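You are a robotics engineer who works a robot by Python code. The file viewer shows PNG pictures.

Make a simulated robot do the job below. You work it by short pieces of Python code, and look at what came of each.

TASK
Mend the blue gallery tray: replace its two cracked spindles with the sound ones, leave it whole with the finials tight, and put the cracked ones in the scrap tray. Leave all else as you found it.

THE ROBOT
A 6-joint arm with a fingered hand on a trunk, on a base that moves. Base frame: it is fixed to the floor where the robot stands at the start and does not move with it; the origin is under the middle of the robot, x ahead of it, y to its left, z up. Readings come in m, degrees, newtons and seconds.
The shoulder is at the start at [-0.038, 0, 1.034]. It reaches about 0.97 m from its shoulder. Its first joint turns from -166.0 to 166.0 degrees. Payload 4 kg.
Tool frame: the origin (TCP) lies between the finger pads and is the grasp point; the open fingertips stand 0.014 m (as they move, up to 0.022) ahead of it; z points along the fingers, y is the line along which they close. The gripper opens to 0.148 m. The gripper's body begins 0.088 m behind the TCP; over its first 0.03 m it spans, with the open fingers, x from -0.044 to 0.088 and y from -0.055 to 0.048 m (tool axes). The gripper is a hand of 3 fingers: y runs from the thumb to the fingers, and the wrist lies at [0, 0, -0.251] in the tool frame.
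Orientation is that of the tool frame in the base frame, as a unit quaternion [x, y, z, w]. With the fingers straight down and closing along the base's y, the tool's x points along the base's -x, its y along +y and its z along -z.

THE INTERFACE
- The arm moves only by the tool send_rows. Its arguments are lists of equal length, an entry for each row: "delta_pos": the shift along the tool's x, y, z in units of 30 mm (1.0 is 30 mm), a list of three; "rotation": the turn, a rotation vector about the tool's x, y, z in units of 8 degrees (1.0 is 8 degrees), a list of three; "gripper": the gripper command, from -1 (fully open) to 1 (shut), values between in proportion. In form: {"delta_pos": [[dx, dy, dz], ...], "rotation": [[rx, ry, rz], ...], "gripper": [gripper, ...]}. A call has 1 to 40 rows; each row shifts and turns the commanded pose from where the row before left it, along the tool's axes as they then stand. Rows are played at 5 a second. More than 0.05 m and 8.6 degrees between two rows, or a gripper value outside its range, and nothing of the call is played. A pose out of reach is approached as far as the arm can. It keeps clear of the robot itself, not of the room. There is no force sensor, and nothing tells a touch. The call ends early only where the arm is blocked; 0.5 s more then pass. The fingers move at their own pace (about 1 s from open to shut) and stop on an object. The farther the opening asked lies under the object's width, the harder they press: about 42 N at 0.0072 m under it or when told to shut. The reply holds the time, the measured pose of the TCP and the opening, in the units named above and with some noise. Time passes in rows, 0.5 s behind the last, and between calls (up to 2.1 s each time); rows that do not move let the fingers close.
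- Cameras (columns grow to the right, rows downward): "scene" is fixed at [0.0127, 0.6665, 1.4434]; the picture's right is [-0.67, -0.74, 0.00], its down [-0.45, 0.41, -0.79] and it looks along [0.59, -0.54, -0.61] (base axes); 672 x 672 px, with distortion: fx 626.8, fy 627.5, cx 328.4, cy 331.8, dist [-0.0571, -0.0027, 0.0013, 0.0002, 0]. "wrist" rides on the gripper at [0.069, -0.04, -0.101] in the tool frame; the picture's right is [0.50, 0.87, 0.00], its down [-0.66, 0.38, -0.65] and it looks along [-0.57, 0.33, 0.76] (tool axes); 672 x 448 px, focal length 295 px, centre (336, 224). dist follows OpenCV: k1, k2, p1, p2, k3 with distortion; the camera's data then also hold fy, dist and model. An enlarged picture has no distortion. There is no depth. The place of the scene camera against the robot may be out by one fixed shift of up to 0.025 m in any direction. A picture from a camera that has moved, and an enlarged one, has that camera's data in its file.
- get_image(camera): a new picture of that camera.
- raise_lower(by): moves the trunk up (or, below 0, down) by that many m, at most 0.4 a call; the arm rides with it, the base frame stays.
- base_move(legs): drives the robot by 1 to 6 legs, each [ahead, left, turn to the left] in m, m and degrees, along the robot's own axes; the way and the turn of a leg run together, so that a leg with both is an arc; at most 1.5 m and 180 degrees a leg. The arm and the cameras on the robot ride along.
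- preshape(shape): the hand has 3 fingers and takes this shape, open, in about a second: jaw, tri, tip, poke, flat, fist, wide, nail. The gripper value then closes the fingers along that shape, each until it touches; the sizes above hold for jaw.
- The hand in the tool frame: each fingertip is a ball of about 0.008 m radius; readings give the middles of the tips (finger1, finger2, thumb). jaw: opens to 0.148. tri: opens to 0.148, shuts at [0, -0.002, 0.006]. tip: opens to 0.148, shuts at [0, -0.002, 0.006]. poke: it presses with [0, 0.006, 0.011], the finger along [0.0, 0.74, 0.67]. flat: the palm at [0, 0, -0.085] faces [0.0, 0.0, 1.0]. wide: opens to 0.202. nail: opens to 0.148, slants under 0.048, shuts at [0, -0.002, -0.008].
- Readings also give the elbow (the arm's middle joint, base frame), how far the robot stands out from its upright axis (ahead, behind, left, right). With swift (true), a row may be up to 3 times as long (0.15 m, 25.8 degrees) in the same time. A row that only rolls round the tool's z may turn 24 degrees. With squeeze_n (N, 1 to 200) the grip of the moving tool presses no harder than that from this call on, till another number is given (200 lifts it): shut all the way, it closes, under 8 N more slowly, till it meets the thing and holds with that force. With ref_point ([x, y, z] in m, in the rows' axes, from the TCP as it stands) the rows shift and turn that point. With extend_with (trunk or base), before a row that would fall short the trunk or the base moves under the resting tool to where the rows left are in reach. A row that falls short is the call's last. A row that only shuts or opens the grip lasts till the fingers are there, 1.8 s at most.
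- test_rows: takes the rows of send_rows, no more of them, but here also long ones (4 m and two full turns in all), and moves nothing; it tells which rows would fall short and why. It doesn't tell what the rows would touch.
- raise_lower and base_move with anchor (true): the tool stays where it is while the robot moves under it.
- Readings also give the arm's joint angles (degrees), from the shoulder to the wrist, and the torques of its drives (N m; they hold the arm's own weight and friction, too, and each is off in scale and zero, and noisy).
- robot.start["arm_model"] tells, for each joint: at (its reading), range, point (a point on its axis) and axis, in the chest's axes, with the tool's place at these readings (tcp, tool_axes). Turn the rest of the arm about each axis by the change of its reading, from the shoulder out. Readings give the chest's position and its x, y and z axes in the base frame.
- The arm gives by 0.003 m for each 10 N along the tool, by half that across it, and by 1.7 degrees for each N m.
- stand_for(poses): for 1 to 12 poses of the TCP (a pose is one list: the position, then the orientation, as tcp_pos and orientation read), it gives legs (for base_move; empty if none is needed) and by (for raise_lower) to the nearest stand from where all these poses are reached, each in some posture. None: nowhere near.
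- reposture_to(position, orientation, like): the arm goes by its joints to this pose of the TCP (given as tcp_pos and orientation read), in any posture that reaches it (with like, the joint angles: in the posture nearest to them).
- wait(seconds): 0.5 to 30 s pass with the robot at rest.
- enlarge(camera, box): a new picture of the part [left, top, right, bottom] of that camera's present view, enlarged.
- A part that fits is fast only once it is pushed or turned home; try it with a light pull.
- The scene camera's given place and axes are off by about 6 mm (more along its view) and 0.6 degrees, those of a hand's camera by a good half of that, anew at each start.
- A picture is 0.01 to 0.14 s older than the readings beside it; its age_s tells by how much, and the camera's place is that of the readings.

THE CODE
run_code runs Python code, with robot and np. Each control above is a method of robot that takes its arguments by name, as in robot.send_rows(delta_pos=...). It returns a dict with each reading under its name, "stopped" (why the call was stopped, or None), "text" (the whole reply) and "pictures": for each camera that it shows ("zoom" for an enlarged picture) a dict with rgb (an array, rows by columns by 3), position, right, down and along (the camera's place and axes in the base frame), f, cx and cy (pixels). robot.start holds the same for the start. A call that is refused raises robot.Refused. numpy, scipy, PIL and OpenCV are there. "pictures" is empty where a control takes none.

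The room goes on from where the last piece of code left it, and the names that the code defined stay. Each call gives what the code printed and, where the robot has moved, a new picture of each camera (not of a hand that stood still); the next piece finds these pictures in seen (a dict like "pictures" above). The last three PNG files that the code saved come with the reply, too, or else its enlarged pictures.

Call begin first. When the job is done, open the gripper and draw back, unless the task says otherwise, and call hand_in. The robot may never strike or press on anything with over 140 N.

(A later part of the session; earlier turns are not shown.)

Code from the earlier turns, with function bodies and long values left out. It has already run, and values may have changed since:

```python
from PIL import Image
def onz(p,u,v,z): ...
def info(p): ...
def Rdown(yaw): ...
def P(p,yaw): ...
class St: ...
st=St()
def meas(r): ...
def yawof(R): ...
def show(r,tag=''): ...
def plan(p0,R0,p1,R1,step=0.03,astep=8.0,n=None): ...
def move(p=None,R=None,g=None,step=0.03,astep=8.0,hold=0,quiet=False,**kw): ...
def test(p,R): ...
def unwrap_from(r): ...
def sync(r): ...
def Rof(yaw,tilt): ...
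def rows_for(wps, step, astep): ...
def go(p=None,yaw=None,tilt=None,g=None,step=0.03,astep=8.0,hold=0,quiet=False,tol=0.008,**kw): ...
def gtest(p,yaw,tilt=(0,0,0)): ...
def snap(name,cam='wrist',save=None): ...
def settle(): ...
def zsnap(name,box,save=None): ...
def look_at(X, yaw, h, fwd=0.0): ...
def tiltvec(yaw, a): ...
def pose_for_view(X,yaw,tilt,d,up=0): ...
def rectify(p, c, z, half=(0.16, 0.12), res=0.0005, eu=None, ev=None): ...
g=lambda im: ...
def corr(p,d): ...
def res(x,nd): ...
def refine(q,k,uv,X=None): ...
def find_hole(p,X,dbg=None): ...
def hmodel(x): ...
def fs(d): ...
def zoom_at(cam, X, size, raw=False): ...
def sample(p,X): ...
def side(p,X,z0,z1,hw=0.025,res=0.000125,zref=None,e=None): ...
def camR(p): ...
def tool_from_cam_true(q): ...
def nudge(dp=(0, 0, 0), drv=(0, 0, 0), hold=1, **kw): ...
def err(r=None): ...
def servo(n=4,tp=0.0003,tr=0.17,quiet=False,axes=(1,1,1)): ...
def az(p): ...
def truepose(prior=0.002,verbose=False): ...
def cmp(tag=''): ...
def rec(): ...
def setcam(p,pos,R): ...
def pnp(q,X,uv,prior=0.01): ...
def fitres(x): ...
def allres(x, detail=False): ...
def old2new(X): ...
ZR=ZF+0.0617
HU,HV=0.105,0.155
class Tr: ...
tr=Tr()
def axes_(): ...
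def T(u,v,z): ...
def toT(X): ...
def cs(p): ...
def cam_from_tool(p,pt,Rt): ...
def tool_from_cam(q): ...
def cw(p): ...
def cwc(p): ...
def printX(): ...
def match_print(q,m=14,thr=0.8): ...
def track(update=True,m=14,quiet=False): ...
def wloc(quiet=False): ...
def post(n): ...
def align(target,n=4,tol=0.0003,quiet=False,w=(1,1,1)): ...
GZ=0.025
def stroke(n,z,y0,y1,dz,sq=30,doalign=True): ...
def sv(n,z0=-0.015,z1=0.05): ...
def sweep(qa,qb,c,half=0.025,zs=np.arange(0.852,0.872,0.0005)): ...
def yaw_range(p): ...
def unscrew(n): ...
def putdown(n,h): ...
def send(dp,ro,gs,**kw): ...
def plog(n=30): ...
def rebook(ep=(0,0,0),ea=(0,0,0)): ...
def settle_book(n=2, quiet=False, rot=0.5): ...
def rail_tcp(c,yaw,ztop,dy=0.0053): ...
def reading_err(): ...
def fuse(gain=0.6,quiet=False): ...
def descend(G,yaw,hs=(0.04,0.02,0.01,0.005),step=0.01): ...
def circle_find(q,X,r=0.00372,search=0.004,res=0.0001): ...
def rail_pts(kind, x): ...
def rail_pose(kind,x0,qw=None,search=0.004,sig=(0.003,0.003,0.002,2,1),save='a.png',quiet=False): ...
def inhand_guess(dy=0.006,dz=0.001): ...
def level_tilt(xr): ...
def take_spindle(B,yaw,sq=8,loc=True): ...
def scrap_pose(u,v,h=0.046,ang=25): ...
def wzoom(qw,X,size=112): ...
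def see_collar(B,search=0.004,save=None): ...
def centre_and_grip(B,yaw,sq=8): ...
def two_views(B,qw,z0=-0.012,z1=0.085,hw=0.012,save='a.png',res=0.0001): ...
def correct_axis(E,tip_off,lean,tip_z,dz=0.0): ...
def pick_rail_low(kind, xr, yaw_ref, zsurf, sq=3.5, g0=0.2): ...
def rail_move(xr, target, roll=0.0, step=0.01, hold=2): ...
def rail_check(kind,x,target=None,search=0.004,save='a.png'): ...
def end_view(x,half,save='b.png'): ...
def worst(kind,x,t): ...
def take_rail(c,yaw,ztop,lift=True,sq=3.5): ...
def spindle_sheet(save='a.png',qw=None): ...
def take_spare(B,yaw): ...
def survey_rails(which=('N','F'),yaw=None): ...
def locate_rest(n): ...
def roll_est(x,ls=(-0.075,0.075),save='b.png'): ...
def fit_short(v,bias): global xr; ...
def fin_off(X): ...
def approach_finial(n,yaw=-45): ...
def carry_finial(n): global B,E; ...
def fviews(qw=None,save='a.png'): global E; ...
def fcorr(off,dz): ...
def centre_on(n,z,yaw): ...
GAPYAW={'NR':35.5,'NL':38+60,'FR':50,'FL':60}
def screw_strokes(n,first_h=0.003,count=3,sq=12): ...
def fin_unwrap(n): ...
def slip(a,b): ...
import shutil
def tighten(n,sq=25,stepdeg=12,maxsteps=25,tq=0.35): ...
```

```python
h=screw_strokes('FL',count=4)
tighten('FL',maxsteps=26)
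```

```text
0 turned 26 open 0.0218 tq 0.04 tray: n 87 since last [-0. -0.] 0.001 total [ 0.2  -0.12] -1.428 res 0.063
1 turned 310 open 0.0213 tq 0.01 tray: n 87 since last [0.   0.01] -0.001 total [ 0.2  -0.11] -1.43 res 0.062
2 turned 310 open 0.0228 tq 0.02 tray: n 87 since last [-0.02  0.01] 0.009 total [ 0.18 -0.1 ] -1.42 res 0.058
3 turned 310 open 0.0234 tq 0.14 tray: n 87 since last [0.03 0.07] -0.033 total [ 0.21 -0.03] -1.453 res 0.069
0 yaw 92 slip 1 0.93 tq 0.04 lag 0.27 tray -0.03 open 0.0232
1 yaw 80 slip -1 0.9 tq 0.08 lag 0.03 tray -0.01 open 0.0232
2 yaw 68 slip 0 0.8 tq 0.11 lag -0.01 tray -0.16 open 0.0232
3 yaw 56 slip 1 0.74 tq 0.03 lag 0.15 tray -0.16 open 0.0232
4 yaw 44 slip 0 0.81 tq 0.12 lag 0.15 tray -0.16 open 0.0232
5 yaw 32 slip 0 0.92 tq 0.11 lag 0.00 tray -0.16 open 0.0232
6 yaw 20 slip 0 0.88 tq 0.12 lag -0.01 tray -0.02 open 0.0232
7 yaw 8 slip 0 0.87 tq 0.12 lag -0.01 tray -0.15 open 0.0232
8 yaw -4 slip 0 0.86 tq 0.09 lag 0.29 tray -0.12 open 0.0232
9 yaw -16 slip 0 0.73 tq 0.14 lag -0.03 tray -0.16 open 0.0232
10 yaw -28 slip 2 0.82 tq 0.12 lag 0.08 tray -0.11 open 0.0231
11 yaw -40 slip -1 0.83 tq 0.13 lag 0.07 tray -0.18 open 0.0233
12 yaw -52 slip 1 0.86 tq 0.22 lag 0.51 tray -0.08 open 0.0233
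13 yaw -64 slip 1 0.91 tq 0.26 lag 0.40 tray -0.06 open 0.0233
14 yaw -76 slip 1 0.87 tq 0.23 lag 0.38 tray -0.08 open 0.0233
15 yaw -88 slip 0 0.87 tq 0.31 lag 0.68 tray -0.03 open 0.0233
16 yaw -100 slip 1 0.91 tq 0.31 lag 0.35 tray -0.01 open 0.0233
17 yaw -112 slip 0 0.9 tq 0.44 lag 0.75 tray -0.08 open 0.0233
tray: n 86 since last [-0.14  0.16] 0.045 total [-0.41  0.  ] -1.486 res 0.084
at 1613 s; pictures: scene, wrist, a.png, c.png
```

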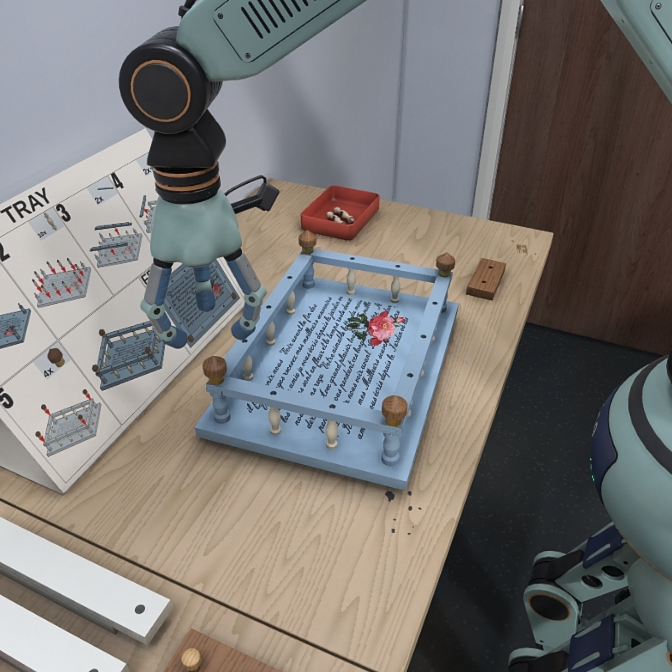

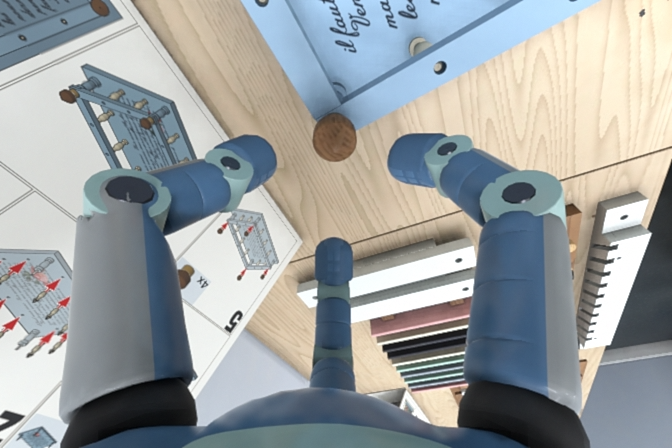

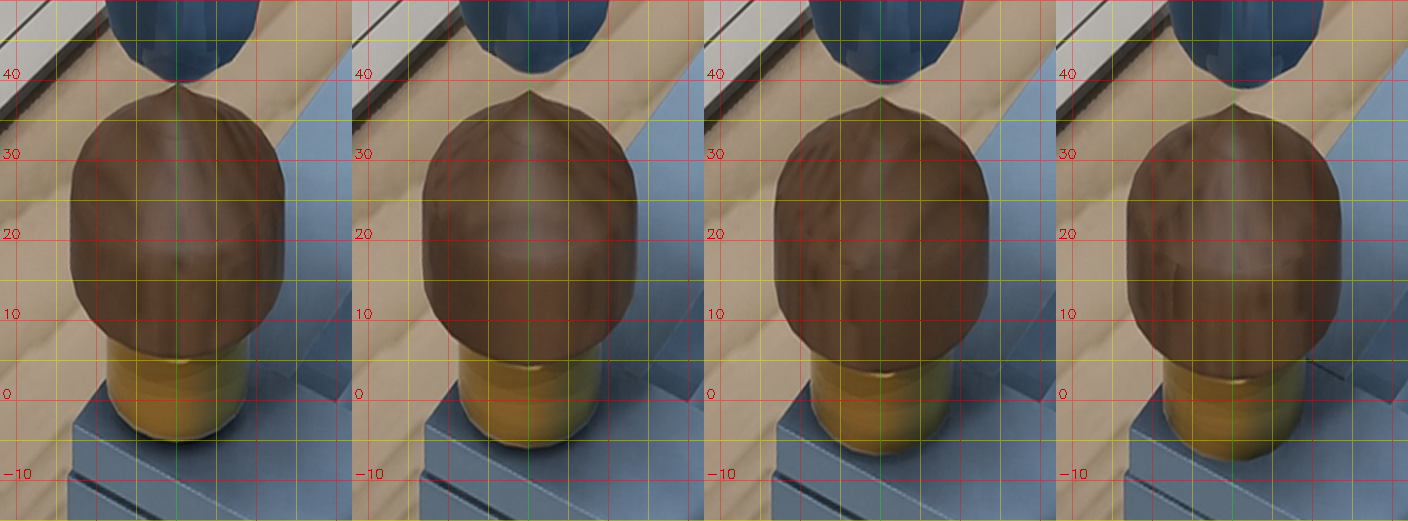

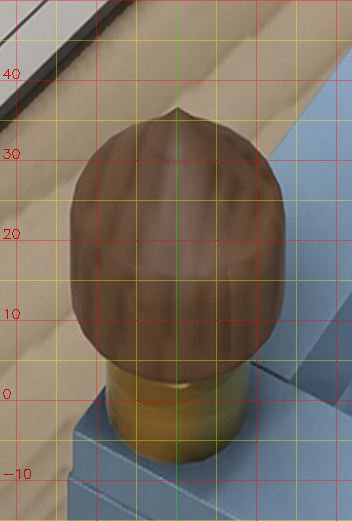

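```python
def retest(n,tq=0.33):
    P0=post(n); go([st.p[0],st.p[1],1.03],quiet=True)
    yw=GAPYAW[n] if n!='FL' else -60
    go([P0[0],P0[1],1.03],yaw=yw,tilt=[0,0,0],g=0.25,quiet=True)
    go(P0+[0,0,0.06],hold=1,quiet=True); settle_book(quiet=True); go(P0+[0,0,0.035],step=0.008,quiet=True)
    centre_on(n,GZ,yw)
    go(g=1,hold=1,squeeze_n=25,quiet=True); track(quiet=True); a0=tr.a; out=[]
    for i in range(14):
        r=go(yaw=st.yaw-3,astep=1.5,quiet=True); track(quiet=True); out.append(r['joint torques'][-1])
        if (len(out)>1 and np.mean(out[-2:])>=tq) or tr.a-a0<-1.0: break
    print(n,'torque per 3 deg:',out,'tray turn %.2f'%(tr.a-a0))
    go(g=0.25,hold=1,quiet=True); go(st.p+[0,0,0.06],step=0.01,quiet=True); track(quiet=True)
for n in ('NL','NR','FR','FL'): retest(n)
track()
```

```text
NL torque per 3 deg: [0.05, 0.14, 0.17, 0.32, 0.39] tray turn 0.05
NR torque per 3 deg: [0.06, 0.1, 0.16, 0.25, 0.34, 0.44] tray turn -0.13
FR torque per 3 deg: [0.05, 0.13, 0.29, 0.33, 0.3, 0.35, 0.32] tray turn 0.17
FL torque per 3 deg: [0.06, 0.15, 0.18, 0.27, 0.34, 0.35] tray turn -0.41
tray: n 86 since last [ 0. -0.] 0.002 total [-0.02  0.72] -1.837 res 0.062
at 1681 s; pictures: scene, wrist, 2426_zoom.png, 2429_zoom.png, 2430_zoom.png
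```

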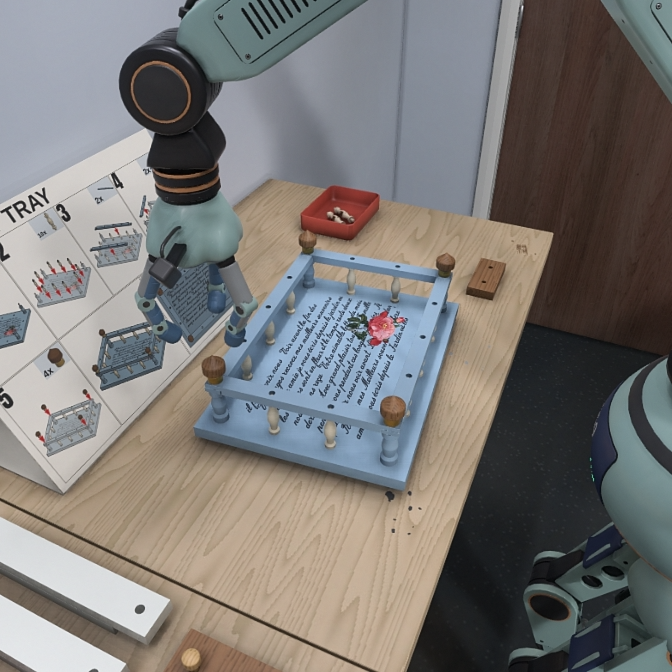

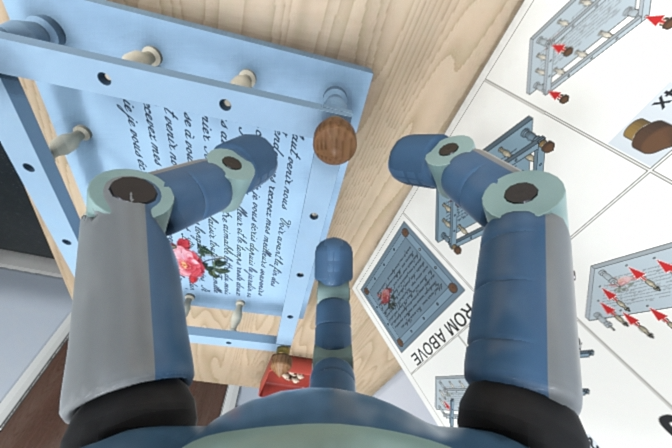

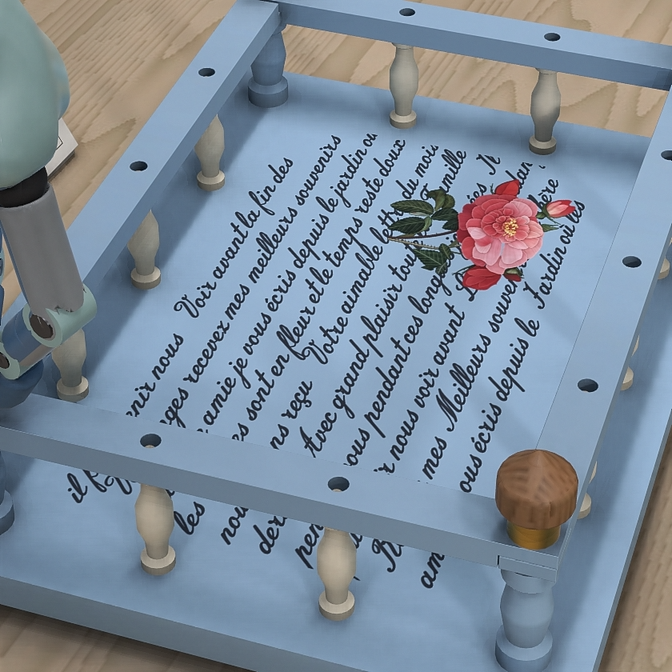

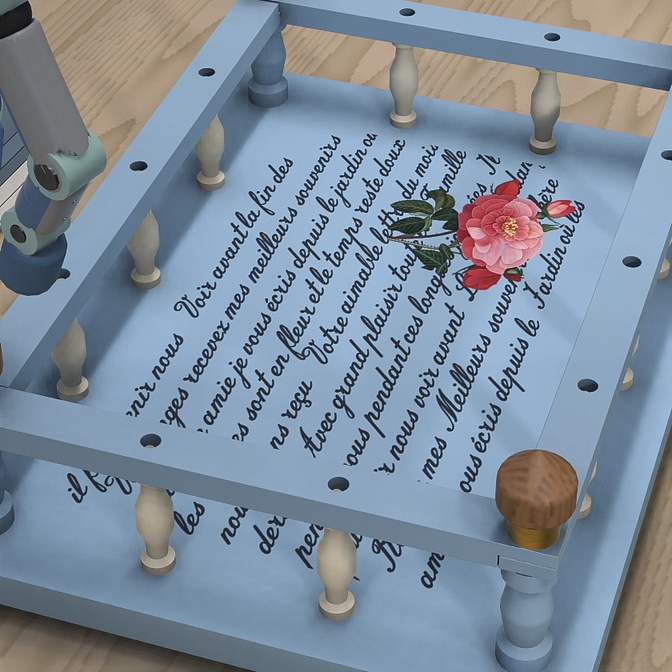

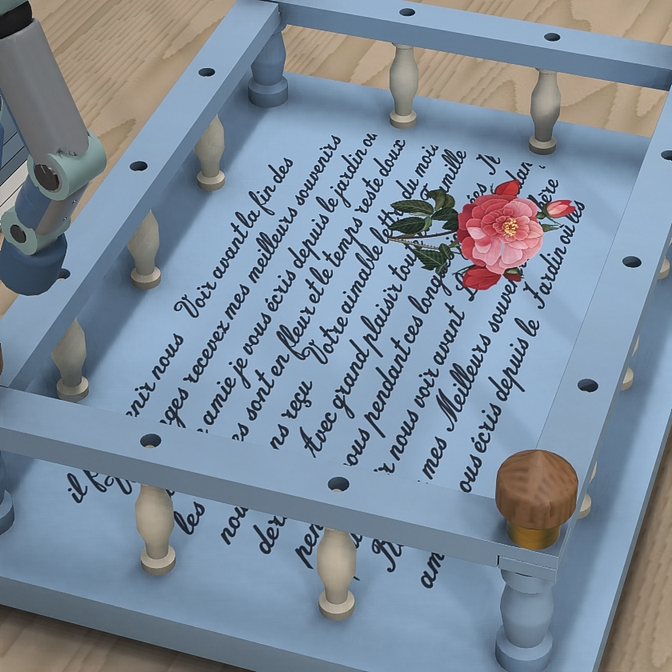

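```python
go([st.p[0],st.p[1],1.06],quiet=True)
survey_rails(('N',),yaw=tr.a-210)
p1=robot.enlarge(camera='wrist',box=[150,60,520,307])['pictures']['zoom']['rgb']
survey_rails(('F',),yaw=tr.a-30)
survey_rails(('L',),yaw=tr.a+60)
go(T(0.0,-0.22,1.06),yaw=tr.a+50,hold=2,quiet=True); qw=settle_book(); rail_pose('short',np.r_[T(0,-HV,ZR),tr.a,0],qw,search=0.002,save=None)
go([0.335,0.11,1.06],yaw=tr.a-30,hold=2,quiet=True)
p2=robot.enlarge(camera='wrist',box=[140,90,540,357])['pictures']['zoom']['rgb']
Image.fromarray(np.vstack([p1,p2[::-1,::-1]])).save('a.png')
go([0.36,-0.05,1.15],yaw=0,g=-1,hold=2)
track()
Image.fromarray(np.hstack([sv(n,-0.02,0.045) for n in ('NR','FR','NL','FL')])).save('b.png')
Image.fromarray(robot.enlarge(camera='scene',box=[185,175,515,505])['pictures']['zoom']['rgb']).save('c.png')
```

```text
tray: n 84 since last [0. 0.] -0.0 total [-0.01  0.72] -1.837 res 0.057
N ends off mm (u,v,z): [[-0.7, -0.56, -0.03], [-0.85, -0.56, -0.23]]
tray: n 85 since last [-0. -0.] 0.0 total [-0.02  0.71] -1.837 res 0.065
F ends off mm (u,v,z): [[-0.84, 0.52, -0.0], [-0.3, 0.52, -0.24]]
tray: n 85 since last [0. 0.] -0.002 total [-0.01  0.72] -1.839 res 0.067
L ends off mm (u,v,z): [[-0.85, -0.82, -0.18], [-0.85, 0.09, -0.37]]
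wloc n 87 err mm [-1.49  1.55  1.03] deg [-0.04  0.06  0.16] res 0.042
rail obs [('s1', 0.01), ('s2', 0.09), ('w1', 0.14), ('w2', 0.06)] T [-0.0008 -0.1556  0.9398] az-a -0.18 slope -0.07
 t 1700.2 p [ 0.3593 -0.0506  1.1484] err_mm [-0.7 -0.6 -1.6] rerr [-0.11 -0.34 -0.12] yaw -0.1 open 0.1479 q [39.3, -15.1, 0.0, 129.8, 3.8, 61.3, -107.2] stop None
tray: n 86 since last [-0. -0.] 0.001 total [-0.02  0.72] -1.838 res 0.063
at 1700 s; pictures: scene, wrist, a.png, b.png, c.png
```

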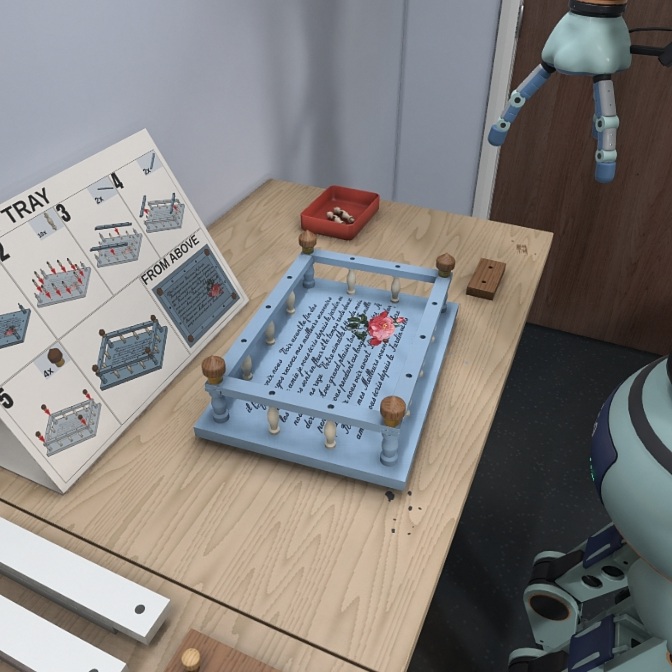

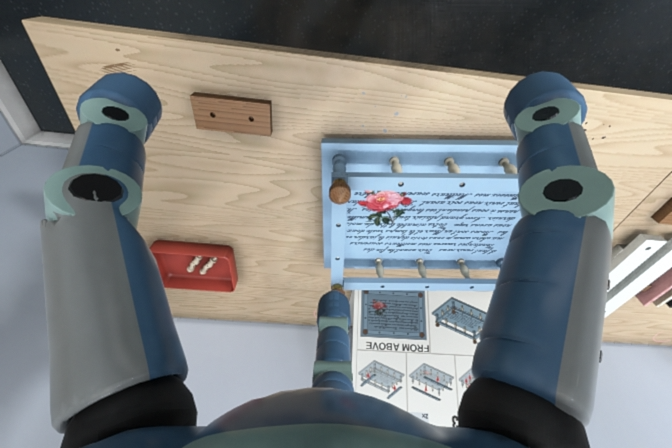

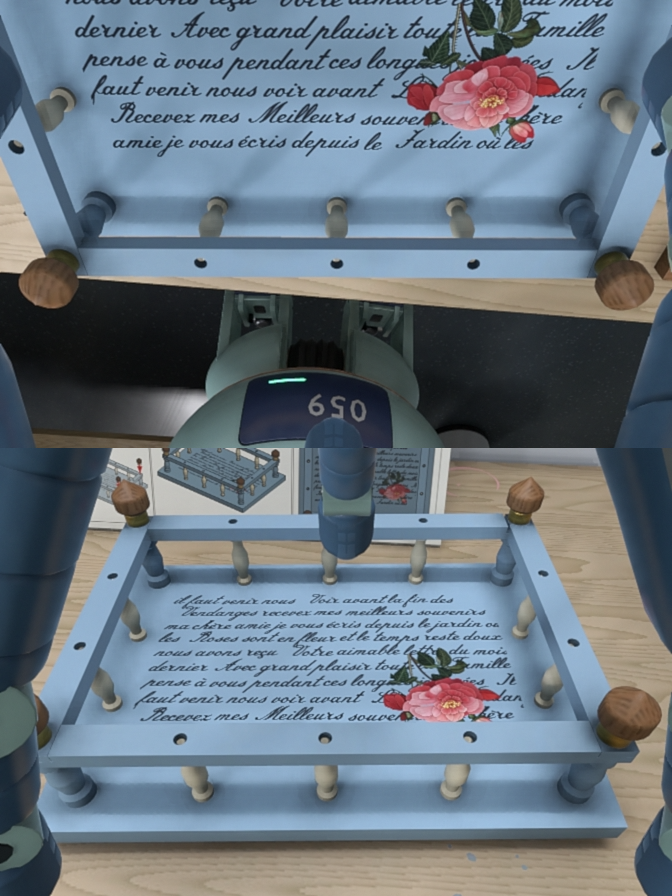

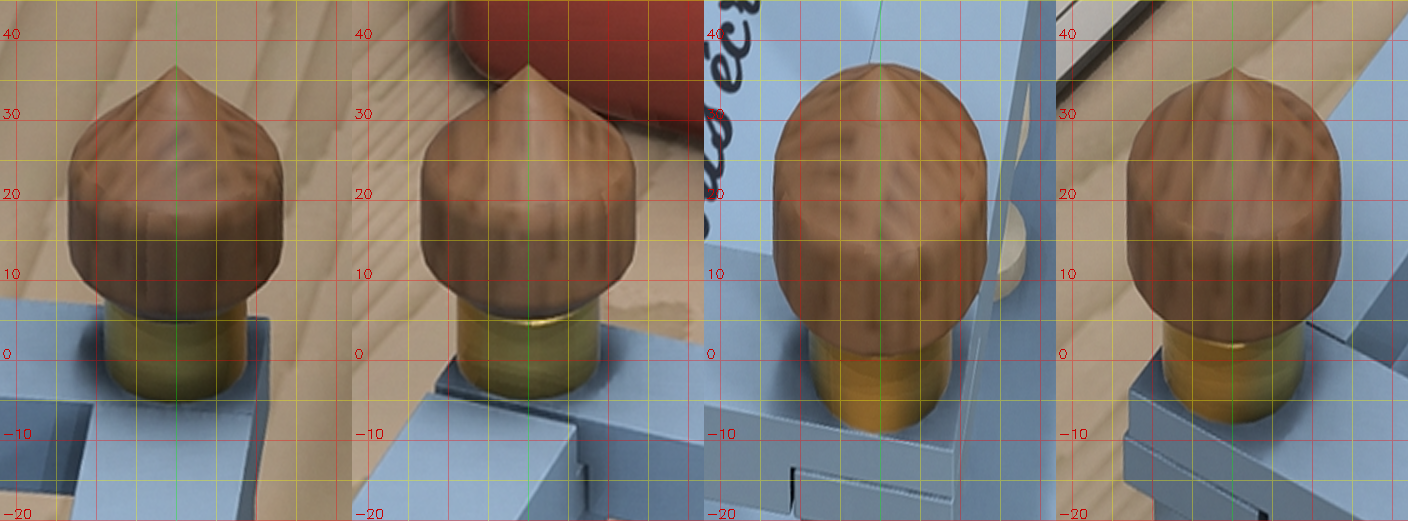

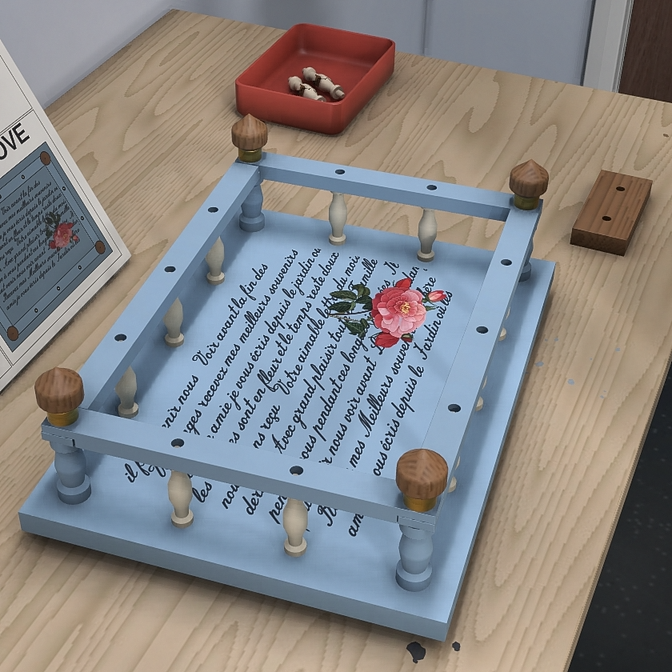

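Request:
hand_in()

```text
Handed in.
```

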